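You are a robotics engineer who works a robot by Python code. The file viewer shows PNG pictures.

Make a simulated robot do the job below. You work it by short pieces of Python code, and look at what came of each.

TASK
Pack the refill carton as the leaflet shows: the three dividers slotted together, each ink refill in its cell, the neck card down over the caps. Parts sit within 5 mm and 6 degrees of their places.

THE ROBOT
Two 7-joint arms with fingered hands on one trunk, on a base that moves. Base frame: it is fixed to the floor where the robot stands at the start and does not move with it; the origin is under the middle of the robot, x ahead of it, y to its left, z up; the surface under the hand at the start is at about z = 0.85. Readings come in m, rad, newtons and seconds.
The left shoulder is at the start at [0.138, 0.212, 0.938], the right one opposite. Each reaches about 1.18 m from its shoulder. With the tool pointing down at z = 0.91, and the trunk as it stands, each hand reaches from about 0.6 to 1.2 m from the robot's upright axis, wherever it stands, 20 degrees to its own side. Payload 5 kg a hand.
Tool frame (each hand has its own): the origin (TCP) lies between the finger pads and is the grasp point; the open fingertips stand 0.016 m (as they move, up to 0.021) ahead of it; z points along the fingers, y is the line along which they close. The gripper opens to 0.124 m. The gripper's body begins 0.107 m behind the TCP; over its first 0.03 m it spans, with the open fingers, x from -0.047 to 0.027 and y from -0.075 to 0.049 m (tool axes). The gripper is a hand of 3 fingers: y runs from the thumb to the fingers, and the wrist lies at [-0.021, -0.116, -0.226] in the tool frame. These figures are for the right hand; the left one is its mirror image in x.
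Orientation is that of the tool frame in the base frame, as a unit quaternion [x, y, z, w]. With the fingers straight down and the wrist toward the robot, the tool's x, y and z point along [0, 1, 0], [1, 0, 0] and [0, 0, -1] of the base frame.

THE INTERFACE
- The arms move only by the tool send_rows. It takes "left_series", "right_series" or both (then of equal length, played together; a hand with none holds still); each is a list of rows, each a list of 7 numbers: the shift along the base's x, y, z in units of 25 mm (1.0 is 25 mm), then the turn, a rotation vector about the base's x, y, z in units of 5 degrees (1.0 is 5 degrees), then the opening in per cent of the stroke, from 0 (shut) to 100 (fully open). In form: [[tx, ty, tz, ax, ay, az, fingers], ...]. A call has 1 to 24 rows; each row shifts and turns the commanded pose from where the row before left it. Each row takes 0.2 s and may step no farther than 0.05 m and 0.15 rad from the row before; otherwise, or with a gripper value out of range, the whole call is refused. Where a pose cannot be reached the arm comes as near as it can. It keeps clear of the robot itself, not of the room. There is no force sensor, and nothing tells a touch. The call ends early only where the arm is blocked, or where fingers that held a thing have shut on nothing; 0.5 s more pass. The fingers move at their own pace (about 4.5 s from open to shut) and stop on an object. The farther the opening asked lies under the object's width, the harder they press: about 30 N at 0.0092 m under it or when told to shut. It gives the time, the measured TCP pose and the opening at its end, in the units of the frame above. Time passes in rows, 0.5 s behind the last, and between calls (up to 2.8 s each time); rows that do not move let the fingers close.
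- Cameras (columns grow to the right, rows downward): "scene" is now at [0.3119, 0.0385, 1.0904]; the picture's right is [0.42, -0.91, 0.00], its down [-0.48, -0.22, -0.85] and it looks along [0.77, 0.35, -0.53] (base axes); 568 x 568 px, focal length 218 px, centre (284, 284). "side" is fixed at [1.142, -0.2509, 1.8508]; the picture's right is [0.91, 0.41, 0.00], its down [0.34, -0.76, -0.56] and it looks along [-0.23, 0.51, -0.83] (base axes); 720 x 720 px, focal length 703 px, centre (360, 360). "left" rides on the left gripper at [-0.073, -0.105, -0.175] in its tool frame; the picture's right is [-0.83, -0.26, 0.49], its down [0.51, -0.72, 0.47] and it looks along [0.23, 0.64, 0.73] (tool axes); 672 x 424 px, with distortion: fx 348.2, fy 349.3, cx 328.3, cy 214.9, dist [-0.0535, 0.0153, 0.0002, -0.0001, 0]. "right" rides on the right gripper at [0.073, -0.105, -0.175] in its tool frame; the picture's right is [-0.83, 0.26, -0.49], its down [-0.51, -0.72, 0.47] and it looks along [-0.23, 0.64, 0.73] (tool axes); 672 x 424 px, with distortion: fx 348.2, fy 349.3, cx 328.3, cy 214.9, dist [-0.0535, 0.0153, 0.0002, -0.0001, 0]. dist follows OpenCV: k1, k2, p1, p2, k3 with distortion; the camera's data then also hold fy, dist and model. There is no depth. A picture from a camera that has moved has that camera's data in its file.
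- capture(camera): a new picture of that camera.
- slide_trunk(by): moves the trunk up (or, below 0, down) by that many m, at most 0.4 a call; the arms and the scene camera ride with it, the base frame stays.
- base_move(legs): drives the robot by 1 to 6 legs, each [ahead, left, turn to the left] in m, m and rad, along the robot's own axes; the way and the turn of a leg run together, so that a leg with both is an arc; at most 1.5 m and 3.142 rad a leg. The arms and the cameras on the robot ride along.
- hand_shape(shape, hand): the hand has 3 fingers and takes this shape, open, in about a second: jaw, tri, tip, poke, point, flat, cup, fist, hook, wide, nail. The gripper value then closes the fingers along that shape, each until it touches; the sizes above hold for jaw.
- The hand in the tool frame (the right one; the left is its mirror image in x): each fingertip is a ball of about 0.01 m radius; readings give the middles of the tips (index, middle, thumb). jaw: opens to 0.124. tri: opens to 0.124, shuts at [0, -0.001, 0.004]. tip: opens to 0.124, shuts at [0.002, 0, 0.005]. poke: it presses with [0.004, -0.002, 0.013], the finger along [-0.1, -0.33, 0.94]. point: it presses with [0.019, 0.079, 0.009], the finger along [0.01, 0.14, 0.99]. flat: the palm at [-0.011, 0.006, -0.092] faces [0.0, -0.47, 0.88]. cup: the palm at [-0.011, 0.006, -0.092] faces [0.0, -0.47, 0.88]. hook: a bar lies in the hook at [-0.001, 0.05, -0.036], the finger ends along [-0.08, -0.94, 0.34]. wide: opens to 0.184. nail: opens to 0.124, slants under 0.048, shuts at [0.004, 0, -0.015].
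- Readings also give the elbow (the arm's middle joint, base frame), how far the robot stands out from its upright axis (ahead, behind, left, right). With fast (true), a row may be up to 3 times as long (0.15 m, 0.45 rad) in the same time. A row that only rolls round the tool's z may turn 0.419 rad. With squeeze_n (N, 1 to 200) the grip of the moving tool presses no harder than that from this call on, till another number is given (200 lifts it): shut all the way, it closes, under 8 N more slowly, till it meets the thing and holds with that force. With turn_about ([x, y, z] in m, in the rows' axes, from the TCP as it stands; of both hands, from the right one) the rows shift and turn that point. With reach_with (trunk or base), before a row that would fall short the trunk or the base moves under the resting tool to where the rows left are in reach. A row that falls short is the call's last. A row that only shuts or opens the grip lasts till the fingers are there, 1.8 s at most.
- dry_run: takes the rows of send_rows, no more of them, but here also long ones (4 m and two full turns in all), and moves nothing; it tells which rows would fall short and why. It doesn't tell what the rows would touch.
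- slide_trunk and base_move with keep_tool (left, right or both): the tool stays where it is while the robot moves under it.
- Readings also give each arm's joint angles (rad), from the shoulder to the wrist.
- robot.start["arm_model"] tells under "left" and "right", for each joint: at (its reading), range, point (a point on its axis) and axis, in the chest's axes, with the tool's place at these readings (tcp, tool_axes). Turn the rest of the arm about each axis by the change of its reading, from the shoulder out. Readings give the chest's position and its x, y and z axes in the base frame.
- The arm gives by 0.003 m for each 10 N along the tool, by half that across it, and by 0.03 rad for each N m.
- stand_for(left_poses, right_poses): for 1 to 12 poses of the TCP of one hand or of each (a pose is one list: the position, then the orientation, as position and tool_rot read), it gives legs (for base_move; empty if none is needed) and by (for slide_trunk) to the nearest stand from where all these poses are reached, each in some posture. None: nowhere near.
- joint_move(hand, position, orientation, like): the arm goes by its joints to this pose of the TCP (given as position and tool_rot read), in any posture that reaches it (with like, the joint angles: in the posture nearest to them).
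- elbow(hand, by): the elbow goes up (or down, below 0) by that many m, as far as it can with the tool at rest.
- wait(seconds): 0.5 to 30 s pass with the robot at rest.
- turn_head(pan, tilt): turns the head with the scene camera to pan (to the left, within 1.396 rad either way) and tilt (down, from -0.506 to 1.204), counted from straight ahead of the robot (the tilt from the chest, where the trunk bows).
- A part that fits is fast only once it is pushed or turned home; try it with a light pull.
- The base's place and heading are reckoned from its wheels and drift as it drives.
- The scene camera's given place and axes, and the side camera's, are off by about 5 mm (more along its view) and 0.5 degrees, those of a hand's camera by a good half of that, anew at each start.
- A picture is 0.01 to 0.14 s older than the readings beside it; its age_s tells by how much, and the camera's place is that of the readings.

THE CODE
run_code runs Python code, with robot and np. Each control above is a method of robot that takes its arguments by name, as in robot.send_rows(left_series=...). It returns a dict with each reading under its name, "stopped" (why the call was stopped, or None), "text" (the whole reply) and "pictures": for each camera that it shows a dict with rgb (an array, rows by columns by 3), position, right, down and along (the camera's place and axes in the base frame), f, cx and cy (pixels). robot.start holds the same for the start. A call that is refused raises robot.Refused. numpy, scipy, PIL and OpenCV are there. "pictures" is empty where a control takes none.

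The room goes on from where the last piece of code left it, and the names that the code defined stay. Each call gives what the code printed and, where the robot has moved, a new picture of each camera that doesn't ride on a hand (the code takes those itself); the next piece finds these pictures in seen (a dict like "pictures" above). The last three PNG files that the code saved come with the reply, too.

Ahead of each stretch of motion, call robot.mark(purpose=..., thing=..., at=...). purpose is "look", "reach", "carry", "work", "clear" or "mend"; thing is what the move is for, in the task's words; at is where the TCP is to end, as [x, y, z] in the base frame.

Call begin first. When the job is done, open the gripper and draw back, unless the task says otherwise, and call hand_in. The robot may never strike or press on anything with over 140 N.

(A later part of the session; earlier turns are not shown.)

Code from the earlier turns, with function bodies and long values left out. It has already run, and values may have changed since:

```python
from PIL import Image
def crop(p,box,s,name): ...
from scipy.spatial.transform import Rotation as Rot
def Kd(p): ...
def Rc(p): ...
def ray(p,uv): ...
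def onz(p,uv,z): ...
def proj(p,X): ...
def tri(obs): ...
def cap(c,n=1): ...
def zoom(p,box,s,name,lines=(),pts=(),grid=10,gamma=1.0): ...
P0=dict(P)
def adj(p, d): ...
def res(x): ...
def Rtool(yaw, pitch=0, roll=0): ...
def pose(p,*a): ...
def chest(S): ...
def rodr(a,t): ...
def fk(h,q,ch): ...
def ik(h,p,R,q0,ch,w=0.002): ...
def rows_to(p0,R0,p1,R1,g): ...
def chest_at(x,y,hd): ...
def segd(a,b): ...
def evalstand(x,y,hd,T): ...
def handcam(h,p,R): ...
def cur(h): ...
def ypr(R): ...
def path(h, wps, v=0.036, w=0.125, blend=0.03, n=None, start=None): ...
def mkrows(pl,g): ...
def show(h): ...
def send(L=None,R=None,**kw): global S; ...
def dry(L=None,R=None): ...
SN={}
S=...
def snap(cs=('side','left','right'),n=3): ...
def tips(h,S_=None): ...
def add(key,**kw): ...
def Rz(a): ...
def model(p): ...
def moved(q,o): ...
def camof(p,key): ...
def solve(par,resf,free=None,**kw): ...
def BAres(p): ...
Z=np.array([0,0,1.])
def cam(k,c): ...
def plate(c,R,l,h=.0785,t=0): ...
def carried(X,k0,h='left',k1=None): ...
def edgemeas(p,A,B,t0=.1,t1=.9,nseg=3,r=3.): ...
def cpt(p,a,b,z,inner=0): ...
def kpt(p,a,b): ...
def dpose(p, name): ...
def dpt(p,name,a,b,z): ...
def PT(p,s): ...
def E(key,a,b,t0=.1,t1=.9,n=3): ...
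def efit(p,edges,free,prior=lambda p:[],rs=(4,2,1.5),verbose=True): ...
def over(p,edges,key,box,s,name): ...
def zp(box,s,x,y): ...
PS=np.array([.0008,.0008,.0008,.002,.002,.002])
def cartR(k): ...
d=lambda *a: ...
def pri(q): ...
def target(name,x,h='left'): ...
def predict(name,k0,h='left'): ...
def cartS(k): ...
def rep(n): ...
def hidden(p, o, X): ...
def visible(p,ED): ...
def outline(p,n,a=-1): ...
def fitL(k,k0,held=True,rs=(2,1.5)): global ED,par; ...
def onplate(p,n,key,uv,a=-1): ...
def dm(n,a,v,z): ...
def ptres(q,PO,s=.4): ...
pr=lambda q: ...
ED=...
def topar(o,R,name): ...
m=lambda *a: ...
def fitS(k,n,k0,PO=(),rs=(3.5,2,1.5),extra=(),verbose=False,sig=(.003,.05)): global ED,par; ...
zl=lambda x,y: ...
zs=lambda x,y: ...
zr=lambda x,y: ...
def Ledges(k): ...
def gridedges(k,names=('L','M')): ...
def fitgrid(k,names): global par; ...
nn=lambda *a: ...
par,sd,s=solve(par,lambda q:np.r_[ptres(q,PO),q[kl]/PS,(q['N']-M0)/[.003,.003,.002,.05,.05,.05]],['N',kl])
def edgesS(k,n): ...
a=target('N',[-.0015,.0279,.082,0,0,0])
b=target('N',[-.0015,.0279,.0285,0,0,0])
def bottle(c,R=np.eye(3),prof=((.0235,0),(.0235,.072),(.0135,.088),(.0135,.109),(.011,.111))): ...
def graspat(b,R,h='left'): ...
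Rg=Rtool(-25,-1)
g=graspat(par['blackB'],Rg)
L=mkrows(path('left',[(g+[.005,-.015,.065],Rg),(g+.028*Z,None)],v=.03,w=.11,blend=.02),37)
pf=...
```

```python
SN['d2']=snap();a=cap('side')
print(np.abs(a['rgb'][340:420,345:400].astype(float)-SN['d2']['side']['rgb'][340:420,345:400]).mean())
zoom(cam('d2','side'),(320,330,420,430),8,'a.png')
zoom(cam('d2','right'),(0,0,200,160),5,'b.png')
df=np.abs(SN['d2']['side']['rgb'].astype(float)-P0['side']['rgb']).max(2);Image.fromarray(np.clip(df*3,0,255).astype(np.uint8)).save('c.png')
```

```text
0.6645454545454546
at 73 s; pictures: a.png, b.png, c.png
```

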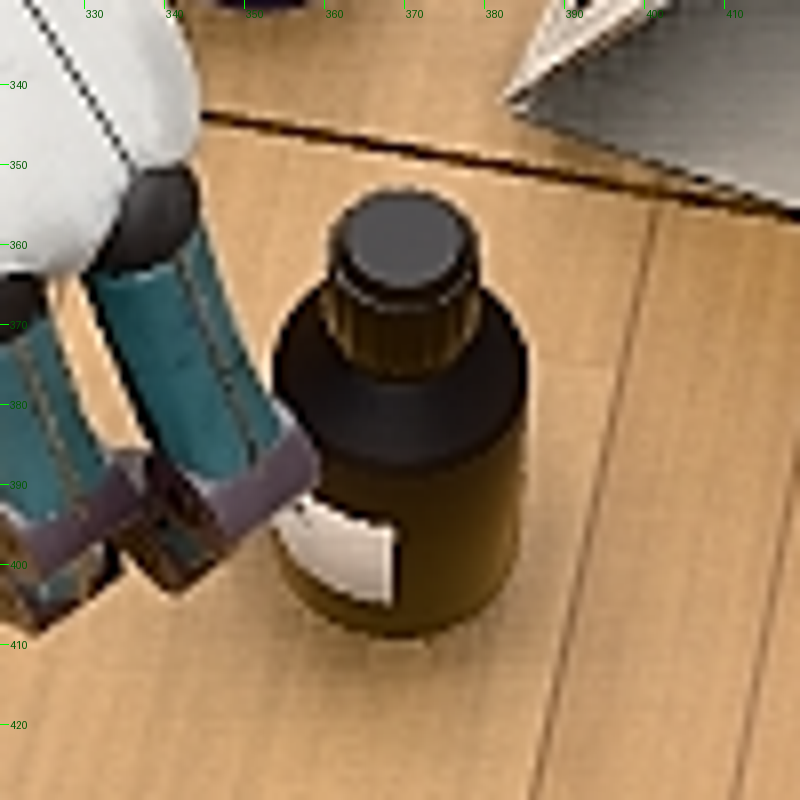

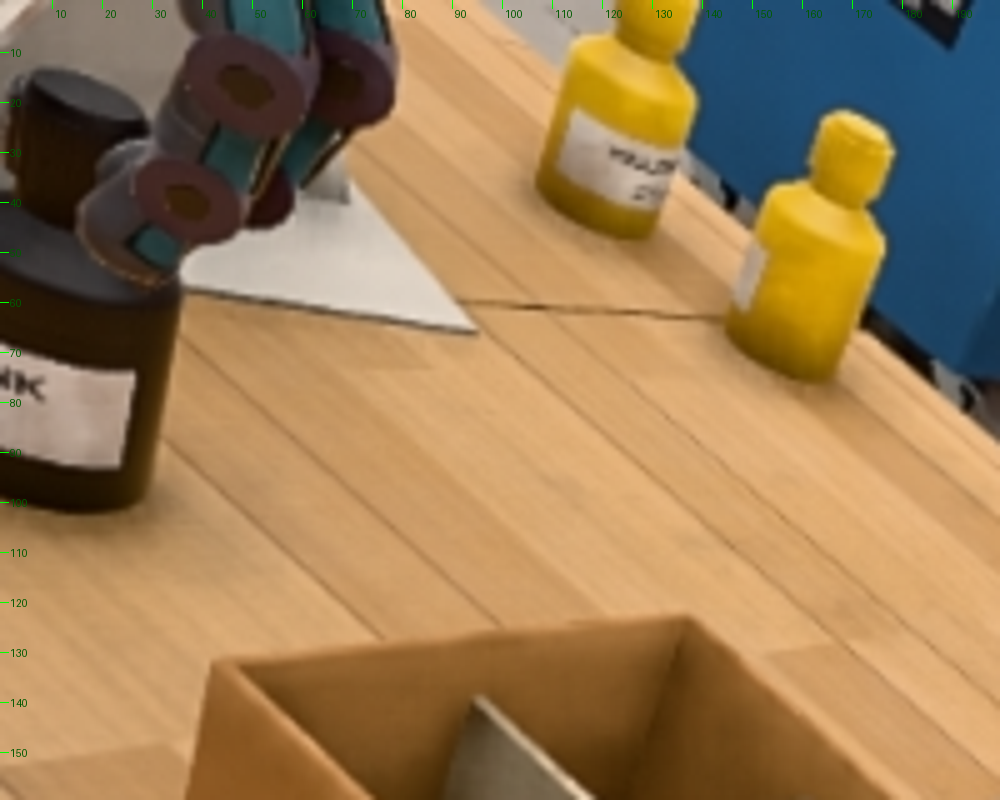

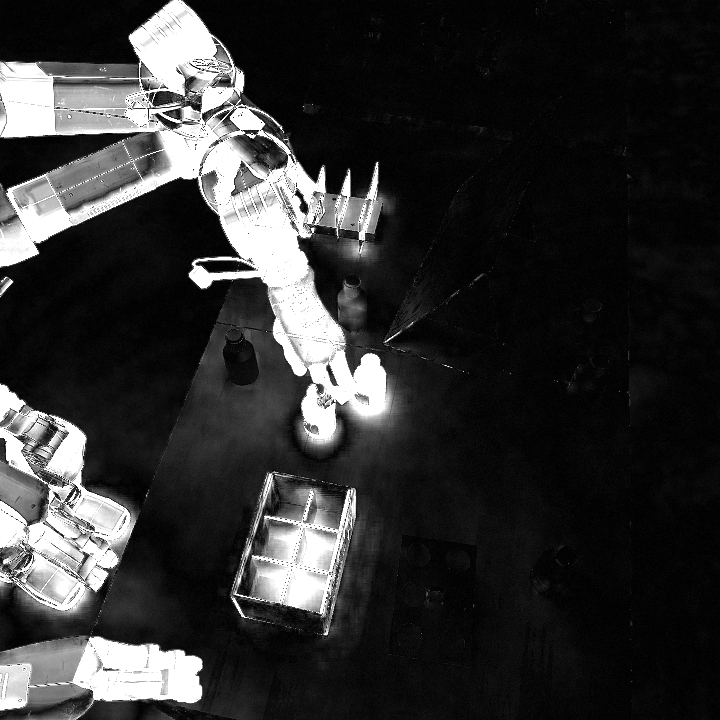

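```python
par['blackB']=onz(cam('d2','side'),(370.0,359.6),.8497+.1109)[:2];print(par['blackB'])
g=graspat(par['blackB'],Rg)
robot.mark(purpose='reach',thing='first black ink refill',at=g.tolist())
p0,_=cur('left')
L=mkrows(path('left',[((p0+g+.028*Z)/2+.018*Z,None),(g+.028*Z,Rg)],v=.025,blend=.03),37)
send(L);cap('side',3);SN['d3']=snap()
zoom(cam('d3','left'),(230,200,480,424),4,'a.png',lines=bottle(np.r_[par['blackB'],.8497],prof=pf),pts=list(tips('left')),grid=20)
zoom(cam('d3','right'),(0,0,120,130),6,'b.png',lines=bottle(np.r_[par['blackB'],.8497],prof=pf),pts=list(tips('left')))
```

```text
[0.9105 0.2939]
left p [0.9079 0.2894 0.9817] ypr [-25.    -0.92  -0.04] open 0.0441 tips [[-0.0077, 0.0317, 0.0054], [0.0154, 0.0323, 0.0048], [0.0006, -0.0341, 0.0037]] elbow [0.4541, 0.6074, 1.1047] q [1.312, 1.016, -0.787, 1.89, 1.115, -1.183, 0.267] t 75.2 stopped None
at 75 s; pictures: scene, side, a.png, b.png
```

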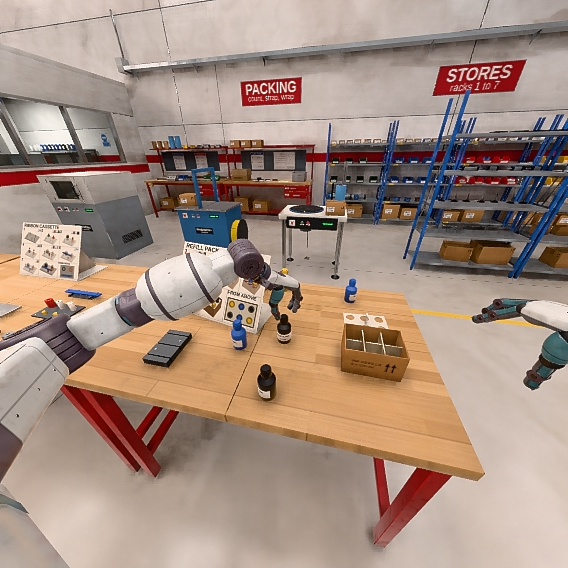

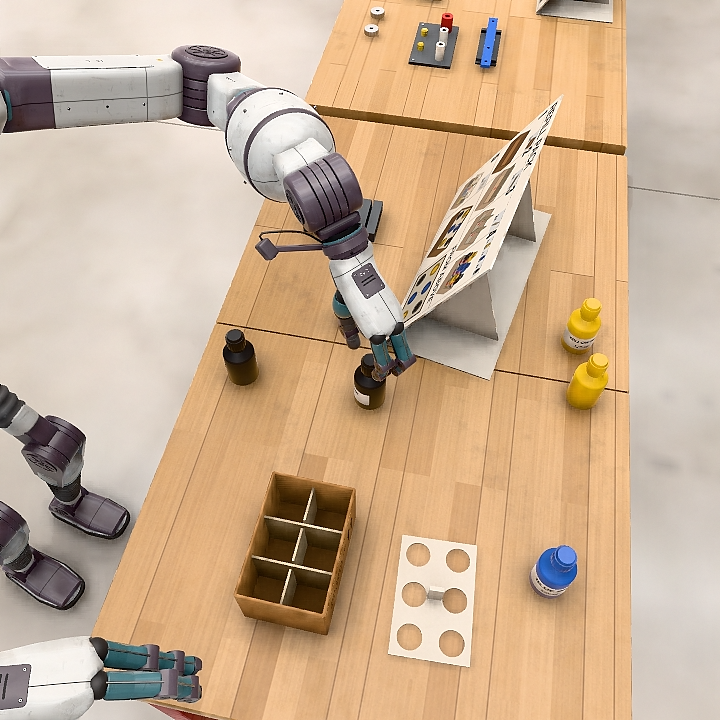

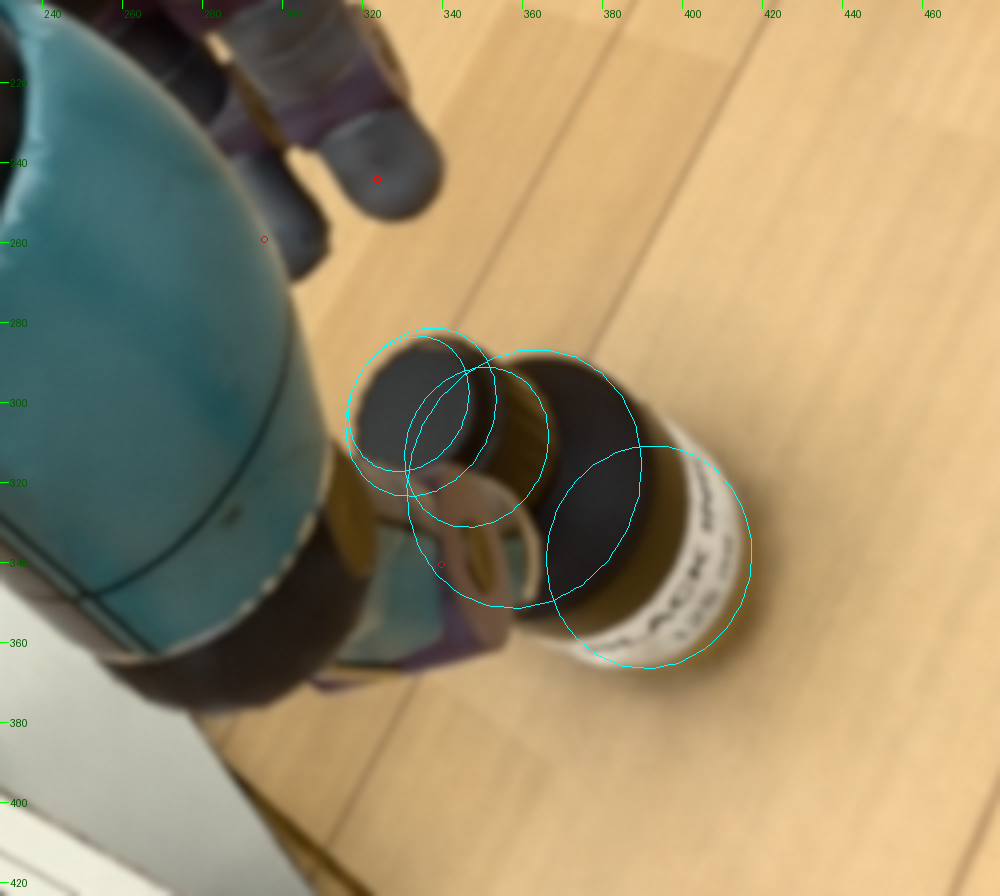

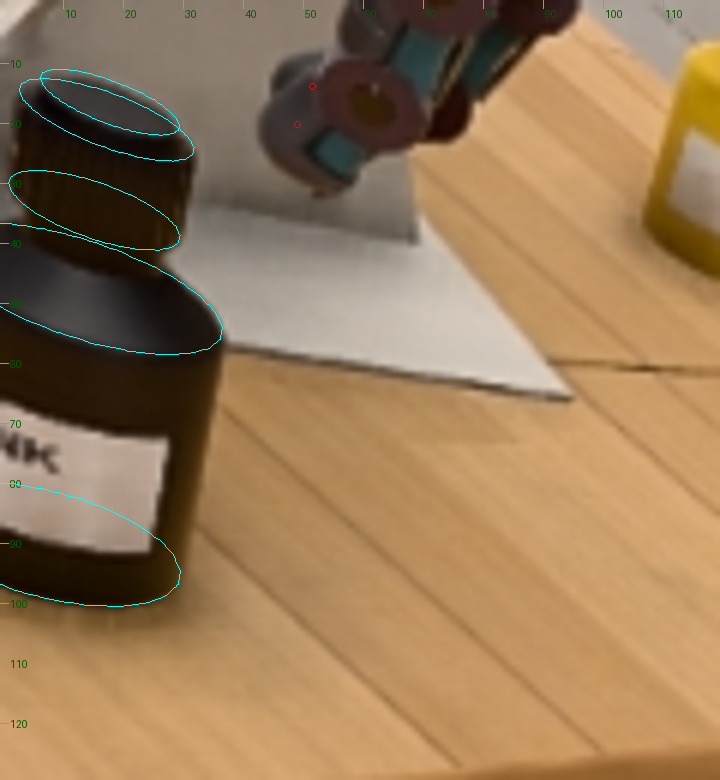

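```python
def graspat(b,R,h='left'):
    return np.r_[b[:2],par['zt'][0]+.104]-R.apply([.003 if h=='left' else -.003,.0015,0])
g=graspat(par['blackB'],Rg)
send(mkrows(path('left',[(g,Rg)],v=.01),37)+[[0]*6+[0],[0]*6+[0]],squeeze_n=18)
SN['d4']=snap(('left',),2)
zoom(cam('d4','left'),(230,200,480,424),3,'a.png',lines=bottle(np.r_[par['blackB'],.8497],prof=pf),pts=list(tips('left')),grid=20)
assert S['left_opening']>.015
def cell(i,j): # i: -1 near, 1 far; j: 1 left, 0, -1 right
    Lu,Lv=par['L'][:2];return np.array([i*.0286+Lu/2,j*.057+(Lv if j==0 else Lv/2)])
def cw(uv,z): c=par['cart'];return np.array([c[0],c[1],par['zt'][0]])+Rz(c[2])@np.r_[uv,z]
robot.mark(purpose='carry',thing='first black ink refill',at=cw(cell(1,-1),.115).tolist())
send([[0,0,z/.025,0,0,0,0] for z in (.006,.014,.024,.03,.028,.018,.008)])
SN['d5']=snap(('left','side'),2)
zoom(cam('d5','left'),(230,200,480,424),3,'b.png',lines=[carried(x,'d4') for x in bottle(np.r_[par['blackB'],.8497],prof=pf)],pts=list(tips('left')),grid=20)
```

```text
left p [0.9072 0.2912 0.954 ] ypr [-24.91  -0.83   0.02] open 0.0192 tips [[-0.0086, 0.017, 0.0047], [0.0148, 0.0195, 0.0046], [-0.0001, -0.0221, 0.0025]] elbow [0.4495, 0.6079, 1.0955] q [1.269, 1.019, -0.794, 1.883, 1.091, -1.14, 0.26] t 78.3 stopped None
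left p [0.9099 0.2927 1.0818] ypr [-25.48  -0.98   0.06] open 0.0187 tips [[-0.0089, 0.0168, 0.0047], [0.0158, 0.0208, 0.0053], [-0.0001, -0.0221, 0.0025]] elbow [0.4791, 0.606, 1.1387] q [1.456, 1.005, -0.742, 1.887, 1.213, -1.335, 0.255] t 80.1 stopped None
at 80 s; pictures: scene, side, a.png, b.png
```

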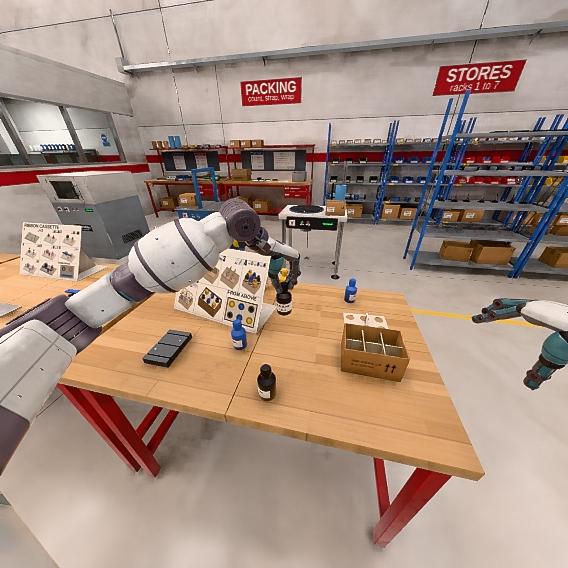

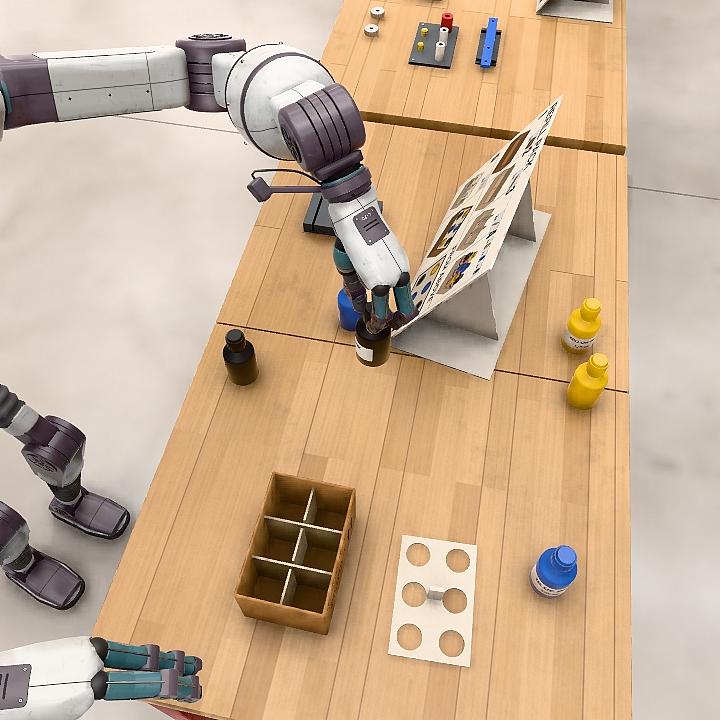

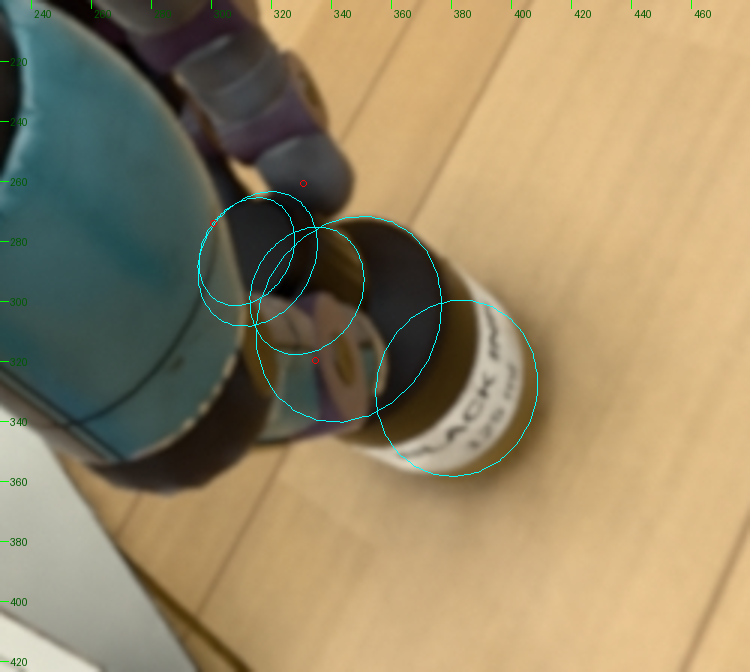

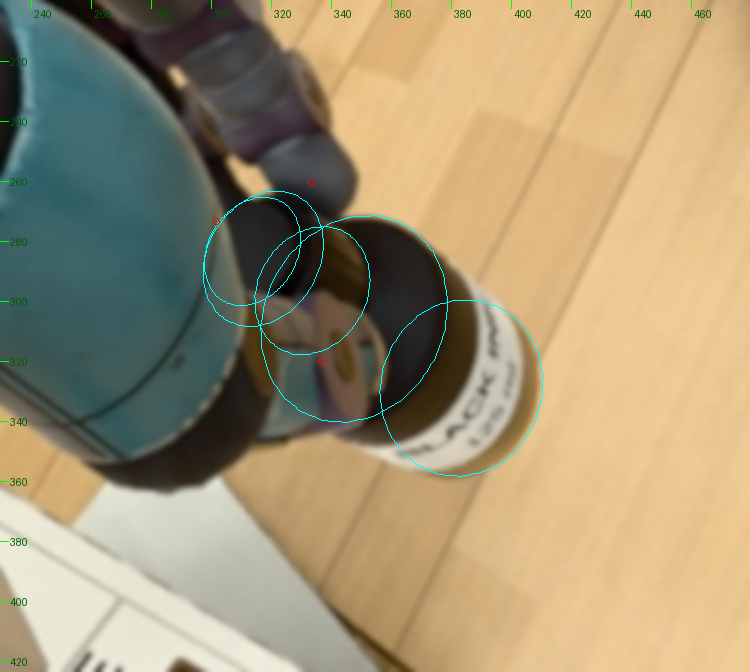

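```python
def dpose(p,name):
    x=p[name];c=p['cart'];R=Rz(c[2])@Rot.from_rotvec(x[3:]).as_matrix()@(Rz(-np.pi/2) if name in('M','N') else np.eye(3))
    return np.array([c[0],c[1],p['zt'][0]])+Rz(c[2])@x[:3],R
def topar(o,R,name):
    c=par['cart'];B=Rz(c[2]);return np.r_[B.T@(o-[c[0],c[1],par['zt'][0]]),Rot.from_matrix(B.T@R@(Rz(np.pi/2) if name in('M','N') else np.eye(3))).as_rotvec()]
def setB(o,ax):
    c=par['cart'];B=Rz(c[2]);a=B.T@ax;par['B']=np.r_[B.T@(o-[c[0],c[1],par['zt'][0]]),-a[1],a[0],0]
def predB(k0,h):
    o,R=dpose(par,'B');X=carried([o,o+R[:,2]],k0,h);setB(X[0],X[1]-X[0])
def targetB(uv,z,h,dyaw=0):
    o,R=dpose(par,'B');ax=R[:,2];dR=Rot.from_euler('z',dyaw,degrees=True)*Rot.from_rotvec(np.cross(ax,Z));t,Rt=cur(h)
    return cw(uv,z)+dR.apply(t-o),dR*Rt
def bpt(p,key,ang,z,kind):
    o,R=dpose(p,'B');c=R.T@(SN[key[0]][key[1]]['position']-o);r=p['rb'][0];a0=np.arctan2(c[1],c[0])
    if kind=='s': a=a0+ang*np.arccos(r/np.hypot(*c[:2]))
    else: a=a0+np.radians(ang);r=r*1.003
    return o+R@[r*np.cos(a),r*np.sin(a),z]
def PT(p,s): return {'c':cpt,'k':kpt,'d':dpt,'b':bpt}[s[0]](p,*s[1:])
par['rb']=np.array([.0245])
def bedges(key,zmax=(.062,.062),arc=50):
    o=[E(key,('b',key,s,.004,'s'),('b',key,s,zm,'s'),0,1,3 if zm>.04 else 2) for s,zm in zip((-1,1),zmax)]
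    return o+[E(key,('b',key,a-8,.0007,'a'),('b',key,a+8,.0007,'a'),0,1,1) for a in np.linspace(-arc,arc,6)]
def fitB(k,h='left',rs=(5,3,1.5),cs=('left','right','side'),extra=None):
    global par,ED
    o='right' if h=='left' else 'left';kh,ko,ks=(k,h),(k,o),(k,'side');p=dict(par);p[kh]=np.zeros(6);p[ko]=KO.copy();x0=p['B'].copy()
    ED=(bedges(kh,(.04,.04)) if h in cs else [])+(bedges(ko)+(extra(ko) if extra else cartR(ko)) if o in cs else [])+bedges(ks,(.04,.04))
    ED=visible(p,ED)
    par,sd=efit(p,ED,['B',kh,ko,'rb'],lambda q:np.r_[q[kh]/PS/1.3,q[ko]/PS,(q['B']-x0)/[.003,.003,.002,.03,.03,.001],(q['rb']-.0245)/.0002],rs=rs,verbose=False)
    rep('B');print('sd',sd['B'][:3]*1000,np.degrees(sd['B'][3:5]),par[kh],par['rb'])
    o_,R=dpose(par,'B');ims=[]
    for key in (kh,ko,ks):
        c=camof(par,key);u,v=proj(c,o_+.02*Z)[0].astype(int);w=45 if key[1]=='side' else 70
        zoom(c,(u-w,v-w,u+w,v+w),210/w,'t.png',lines=[[PT(par,e[1])+t*(PT(par,e[2])-PT(par,e[1])) for t in e[3:5]] for e in ED if e[0]==key],grid=0,gamma=.7);ims.append(np.array(Image.open('t.png').resize((420,420))))
    import os;os.remove('t.png');Image.fromarray(np.hstack(ims)).save('a.png')
KO=par[('d1','right')].copy()
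setB(np.r_[par['blackB'],.8497],Z);predB('d4','left')
tp,tR=targetB(cell(1,-1),.110,'left',10)
L=mkrows(path('left',[(tp+[-.005,.03,.025],tR),(tp,None)],v=.036,blend=.02),0)
if dry(L):
    send(L);SN['d6']=snap();predB('d5','left');rep('B');fitB('d6');print(cell(1,-1))
```

```text
12 rows: every row is in reach
left p [ 0.972  -0.0538  1.0651] ypr [-15.36  -1.01  -0.19] open 0.0189 tips [[-0.0089, 0.0168, 0.0047], [0.0161, 0.0209, 0.0043], [-0.0007, -0.0223, 0.0044]] elbow [0.667, 0.3598, 1.1164] q [1.651, 0.368, -1.028, 1.691, 0.759, -1.539, 0.785] t 82.9 stopped None
B mm [ 26.1 -58.8 111.1] deg [-0.27 -0.06  0.  ]
B mm [ 26.1 -58.9 113.1] deg [-0.09 -2.42  0.  ]
sd [0.2191 0.2119 0.3406] [0.4196 0.6359] [ 0.0034  0.0005 -0.0001 -0.0013  0.0058 -0.0013] [0.0252]
[ 0.0283 -0.0572]
at 83 s; pictures: scene, side, a.png
```

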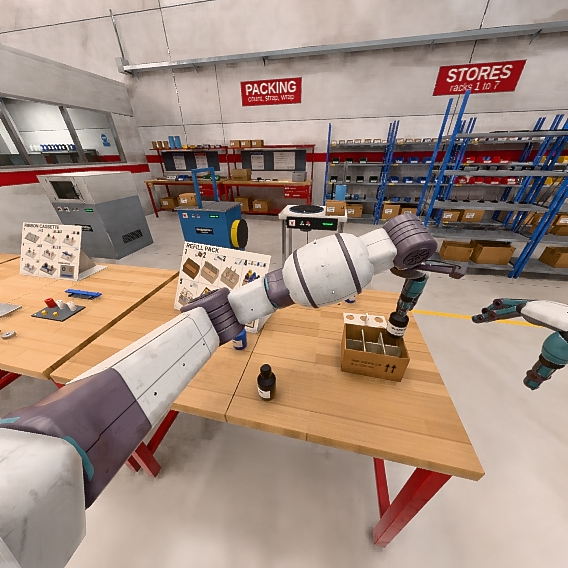

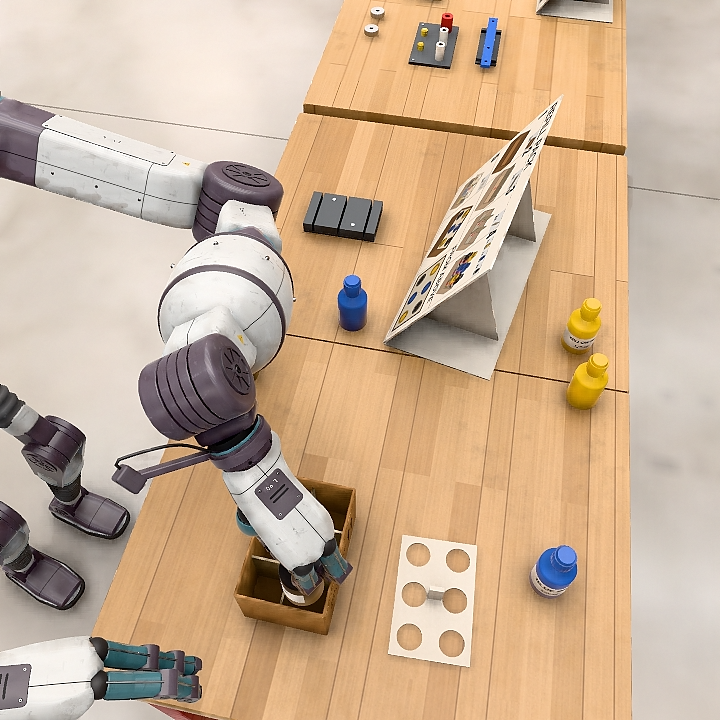

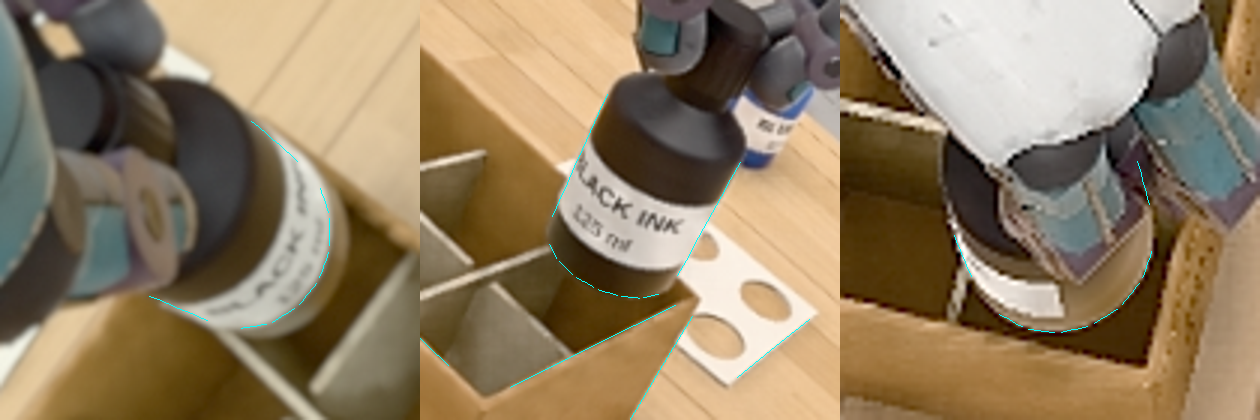

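```python
import inspect
def fitB(k,h='left',rs=(4,2.5,1.5),extra=None,other=True,zs=(.025,.025)):
    global par,ED
    o='right' if h=='left' else 'left';kh,ko,ks=(k,h),(k,o),(k,'side');p=dict(par);p[kh]=np.zeros(6);p[ko]=KO.copy();x0=p['B'].copy()
    ED=(bedges(ko)+(extra(ko) if extra else cartR(ko)) if other else [])+bedges(ks,zs,70)
    ED=visible(p,ED)
    par,sd=efit(p,ED,['B',ko,'rb'],lambda q:np.r_[q[ko]/PS,(q['B']-x0)/[.003,.003,.002,.017,.017,.001],(q['rb']-.025)/.0003],rs=rs,verbose=False)
    rep('B');print('sd',sd['B'][:3]*1000,np.degrees(sd['B'][3:5]),par['rb'])
    o_,R=dpose(par,'B');ims=[]
    for key in (kh,ko,ks):
        c=camof(par,key);u,v=proj(c,o_+.02*Z)[0].astype(int);w=45 if key[1]=='side' else 70
        ln=[[PT(par,e[1])+t*(PT(par,e[2])-PT(par,e[1])) for t in e[3:5]] for e in ED if e[0]==key] if key!=kh else bottle(o_,R,((.025,0),(.025,.067),(.0115,.111)))
        zoom(c,(u-w,v-w,u+w,v+w),210/w,'t.png',lines=ln,grid=0,gamma=.7);ims.append(np.array(Image.open('t.png').resize((420,420))))
    import os;os.remove('t.png');Image.fromarray(np.hstack(ims)).save('a.png')
par['B']=np.r_[.0261,-.0588,.1111,np.radians([-.27,-.06,0])];par['rb']=np.array([.025])
fitB('d6')
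```

```text
B mm [ 25.6 -58.9 112.9] deg [-0.11 -1.32  0.  ]
sd [0.2156 0.2142 0.3618] [0.4705 0.6991] [0.0252]
at 83 s; pictures: a.png
```

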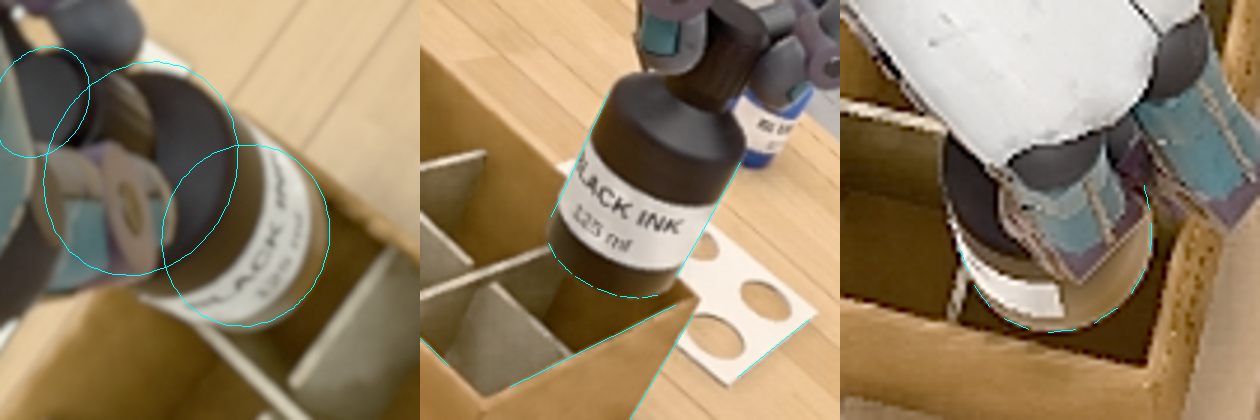

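```python
par['B']=np.r_[.0258,-.0589,.1115,np.radians([-.2,-.3,0])]
c=cell(1,-1)
a=targetB(c+[-.0005,.0005],.103,'left');b=targetB(c+[-.0003,.0003],.089,'left')
send(mkrows(path('left',[a,b],v=.006,blend=.002),0))
SN['d7']=snap(n=2);predB('d6','left');rep('B');Bp=par['B'].copy();fitB('d7')
```

```text
left p [ 0.9744 -0.0511  1.042 ] ypr [-15.53  -0.71   0.18] open 0.0189 tips [[-0.0089, 0.0168, 0.0047], [0.0161, 0.0209, 0.0043], [-0.0007, -0.0223, 0.0044]] elbow [0.6619, 0.3623, 1.1032] q [1.627, 0.374, -1.038, 1.684, 0.74, -1.517, 0.778] t 84.3 stopped None
B mm [ 28.6 -55.9  88.4] deg [ 0.26 -0.21  0.  ]
B mm [ 28.4 -56.   90.7] deg [ 0.13 -1.25 -0.  ]
sd [0.2385 0.2187 0.3864] [0.4254 0.677 ] [0.0252]
at 84 s; pictures: scene, side, a.png
```

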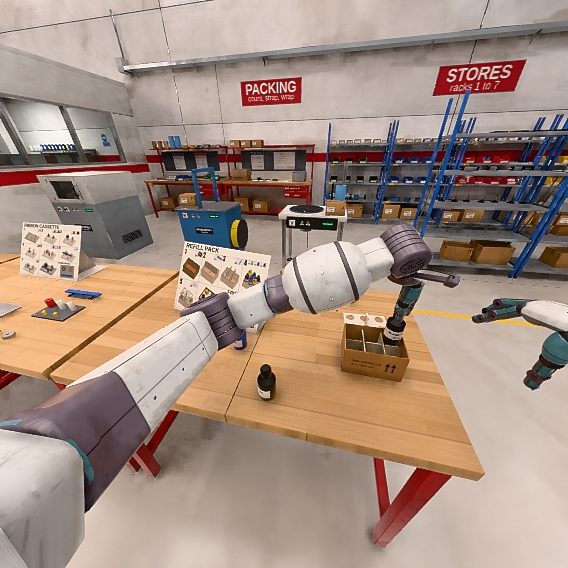

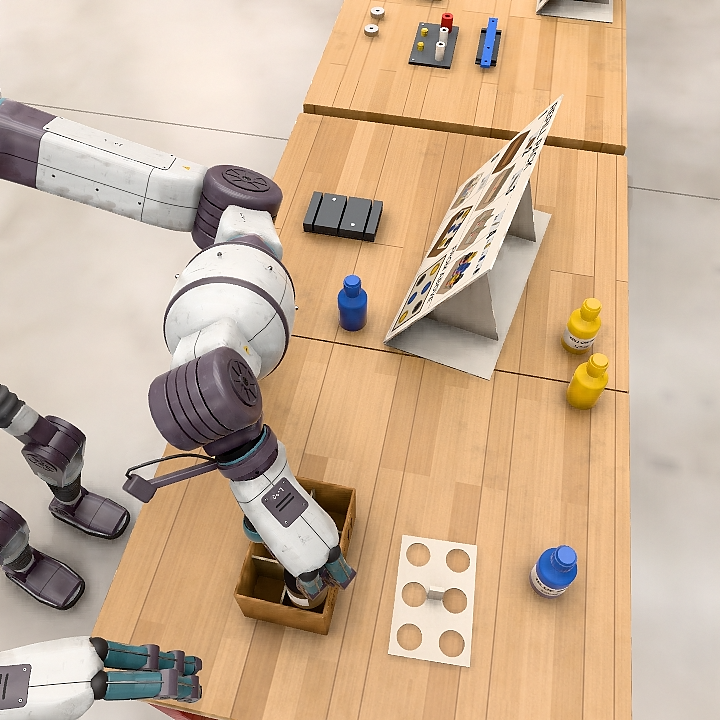

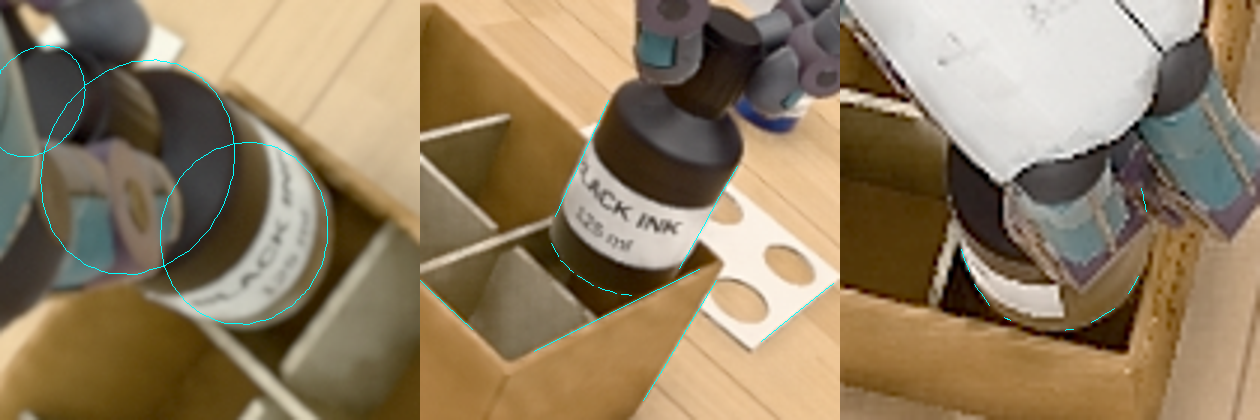

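```python
def lowerB(c,h,zt=.9655):
    a=targetB(c,par['B'][2]-.003,h);p0,R0=cur(h);dz=np.array([.003,.005,.008,.012,.015,.014,.01,.006,.003]);dz*=(a[0][2]-zt)/dz.sum()
    rows=[rows_to(p0,R0,*a,0)]+[[0,0,-z/.025,0,0,0,0] for z in dz]
    send(**{h[0].upper():rows})
par['B'][3:]=Bp[3:]
lowerB(c,'left');SN['d8']=snap(('left','right'),n=1)
def two(k,h='left'):
    o='right' if h=='left' else 'left'
    zoom(cam(k,h),(230,170,510,424) if h=='left' else (150,170,430,424),2.2,'t.png',grid=0,gamma=.7);a=np.array(Image.open('t.png').resize((616,560)))
    u,v=proj(cam(k,o),cur(h)[0]-.03*Z)[0].astype(int)
    zoom(cam(k,o),(u-80,v-80,u+80,v+80),3.5,'t.png',grid=0,gamma=.7);b=np.array(Image.open('t.png'));import os;os.remove('t.png');Image.fromarray(np.hstack([a,b])).save('b.png')
two('d8')
```

```text
left p [ 0.9748 -0.0539  0.9656] ypr [-15.68  -0.64  -0.48] open 0.0189 tips [[-0.0089, 0.0168, 0.0047], [0.0161, 0.0209, 0.0043], [-0.0007, -0.0223, 0.0044]] elbow [0.643, 0.3658, 1.0683] q [1.534, 0.384, -1.077, 1.665, 0.672, -1.419, 0.791] t 86.6 stopped None
at 87 s; pictures: scene, side, b.png
```

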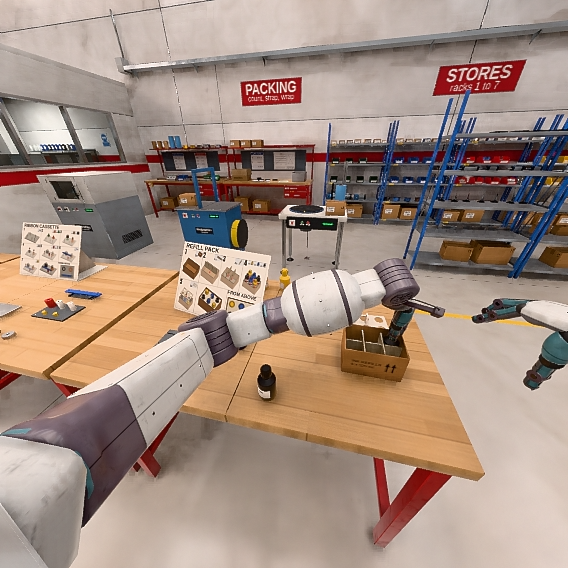

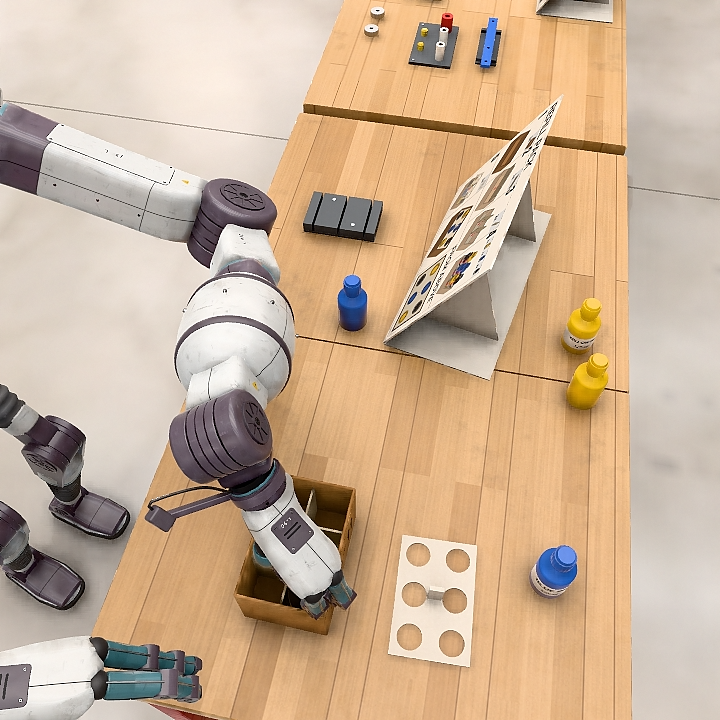

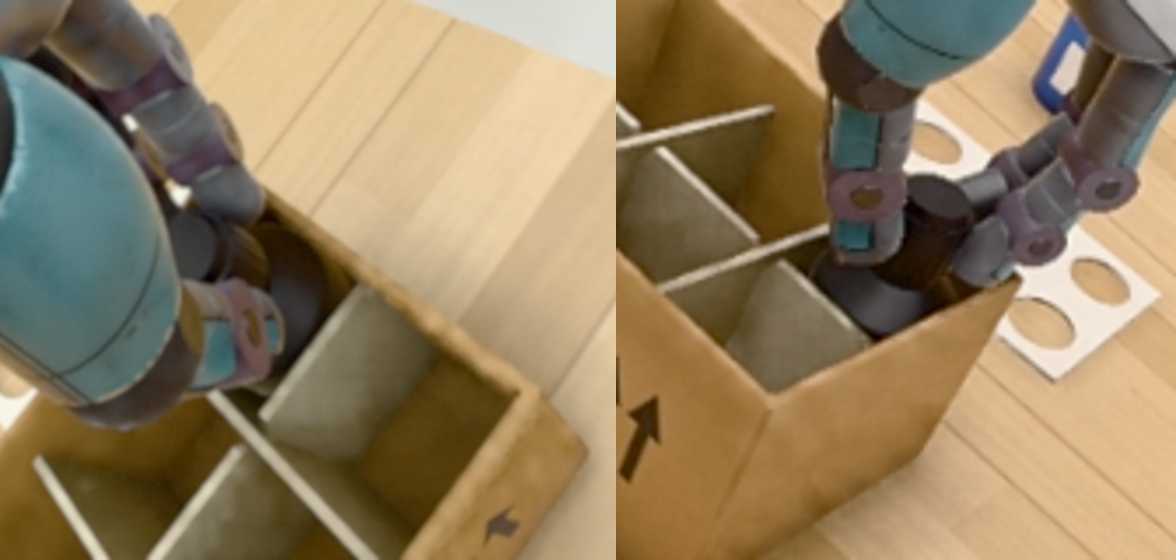

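```python
def release(h,thing):
    p0,_=cur(h);robot.mark(purpose='clear',thing=thing,at=(p0+.03*Z).tolist())
    send(**{h[0].upper():[[0]*6+[29]]+[[0,0,z/.025,0,0,0,g] for z,g in ((.005,30),(.012,32),(.014,37))]})
release('left','first black ink refill')
Rg=Rtool(-5,-1);g=graspat(par['blueN'],Rg)+.0015*Z
robot.mark(purpose='reach',thing='first blue ink refill',at=g.tolist())
p0,_=cur('left')
L=mkrows(path('left',[(p0+[-.015,.05,.025],None),(g+[.01,-.03,.065],Rg),(g+.028*Z,None)],v=.04,blend=.025),37)
if dry(L):
    send(L);cap('side',4);SN['e1']=snap(n=2)
    pf=((.025,0),(.025,.067),(.0145,.107),(.0115,.111))
    zoom(cam('e1','left'),(230,200,480,424),2.5,'a.png',lines=bottle(np.r_[par['blueN'],.8497],prof=pf),pts=list(tips('left')),grid=20)
    zoom(cam('e1','right'),(10,100,290,320),3,'b.png',lines=bottle(cw(c,.0043),prof=pf[2:]),grid=20)
```

```text
left p [ 0.9746 -0.052   0.9981] ypr [-15.68  -0.64  -0.48] open 0.0449 tips [[-0.0077, 0.0329, 0.0052], [0.0161, 0.032, 0.0049], [0.0002, -0.034, 0.0028]] elbow [0.6522, 0.3621, 1.0795] q [1.566, 0.379, -1.052, 1.676, 0.7, -1.461, 0.782] t 88.9 stopped None
16 rows: every row is in reach
left p [0.8171 0.4236 0.9817] ypr [-4.78 -0.96  0.2 ] open 0.0456 tips [[-0.0077, 0.0329, 0.0052], [0.0161, 0.032, 0.0049], [0.0002, -0.034, 0.0028]] elbow [0.32, 0.6799, 1.1964] q [1.169, 1.403, -0.778, 2.079, 1.066, -1.035, 0.632] t 92.5 stopped None
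at 92 s; pictures: scene, side, a.png, b.png
```

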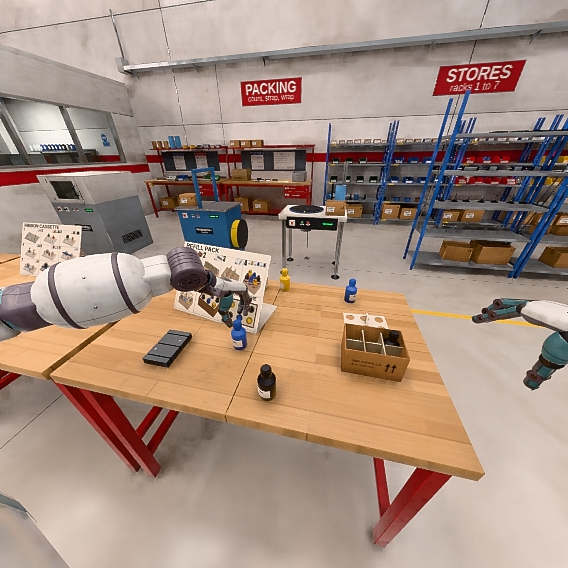

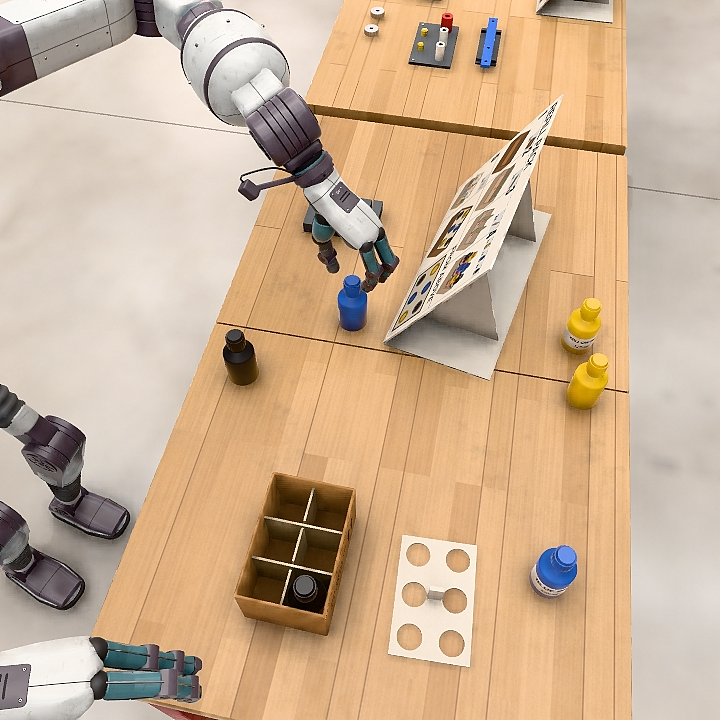

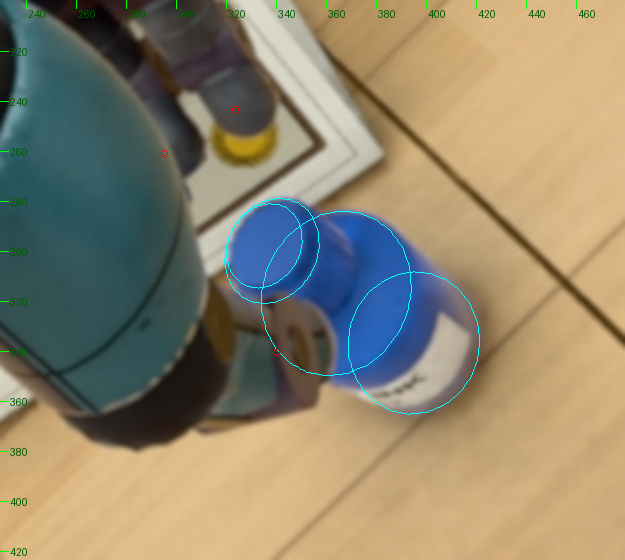

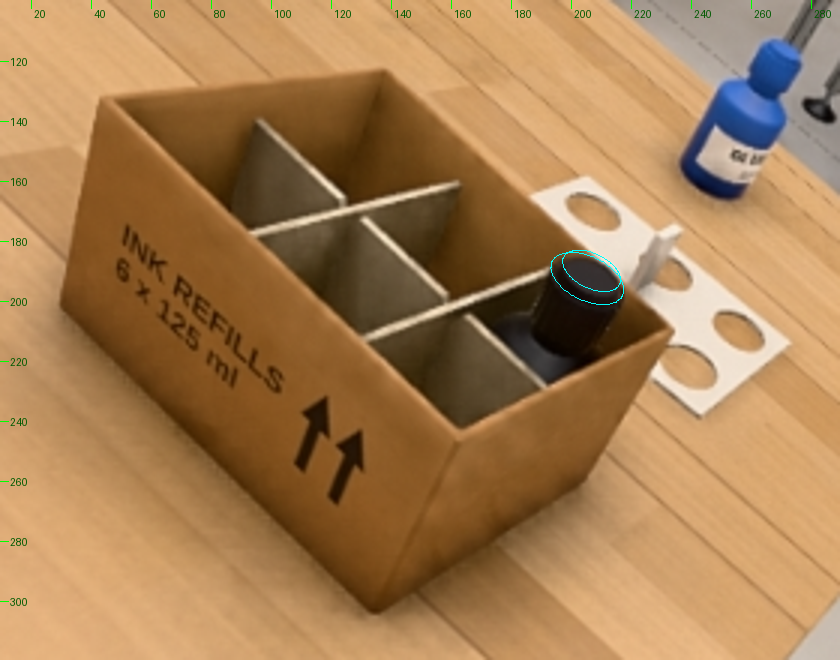

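```python
fitgrid('e1',('L','M','N'));KO=par[('e1','right')].copy()
def pickcarry(k,name,thing,g,Rg,c,dyaw,h='left',zc=.155,via=()):
    s=h[0].upper()
    send(**{s:mkrows(path(h,[(g,Rg)],v=.01),37)+[[0]*6+[0],[0]*6+[0]]},squeeze_n=18)
    SN[k+'2']=snap((h,),1);assert .015<S[h+'_opening']<.03
    robot.mark(purpose='carry',thing=thing,at=cw(c,.115).tolist())
    setB(np.r_[par[name],par['zt'][0]],Z);tp,tR=targetB(c,.111,h,dyaw);p0,R0=cur(h)
    rows=[[0,0,.005/.025,0,0,0,0]]+mkrows(path(h,[(p0+zc*Z,None)]+list(via)+[(np.r_[tp[:2],p0[2]+zc],tR),(tp,None)],v=.036,blend=.035,start=(p0+.005*Z,R0)),0)
    assert dry(**{s:rows})
    send(**{s:rows});SN[k+'3']=snap(n=2);predB(k+'2',h);rep('B')
c=cell(-1,0);print(c)
pickcarry('e','blueN','first blue ink refill',g,Rg,c,-3)
Bp=par['B'].copy();fitB('e3')
```

```text
L mm [-0.7 -0.7  4.5] deg [ 0.03  0.03 -0.02]
M mm [ -0.7 -29.1   4.3] deg [-0.16 -0.01  0.23]
N mm [-0.7 27.8  4.4] deg [-0.05 -0.01  0.58]
[0.9376 0.0004] 12.08733337096434
[-0.0289 -0.0007]
left p [0.8178 0.423  0.9555] ypr [-4.78 -0.96  0.2 ] open 0.022 tips [[-0.0082, 0.0193, 0.0037], [0.0166, 0.0188, 0.004], [-0.0008, -0.0214, 0.0027]] elbow [0.3177, 0.681, 1.1924] q [1.133, 1.396, -0.794, 2.07, 1.023, -0.995, 0.649] t 95.8 stopped None
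21 rows: every row is in reach
left p [ 0.9079 -0.0092  1.0662] ypr [-7.95 -0.9  -0.02] open 0.0216 tips [[-0.008, 0.0177, 0.0038], [0.0166, 0.0188, 0.004], [-0.0001, -0.0215, 0.0031]] elbow [0.6483, 0.404, 1.1117] q [1.625, 0.476, -1.033, 1.911, 0.742, -1.672, 0.983] t 100.4 stopped None
B mm [-29.5  -0.8 110.7] deg [-0.18  0.14  0.  ]
B mm [-29.5  -3.  111.9] deg [-0.01  0.25 -0.  ]
sd [0.1957 0.2076 0.333 ] [0.5273 0.628 ] [0.0254]
at 100 s; pictures: scene, side, a.png
```

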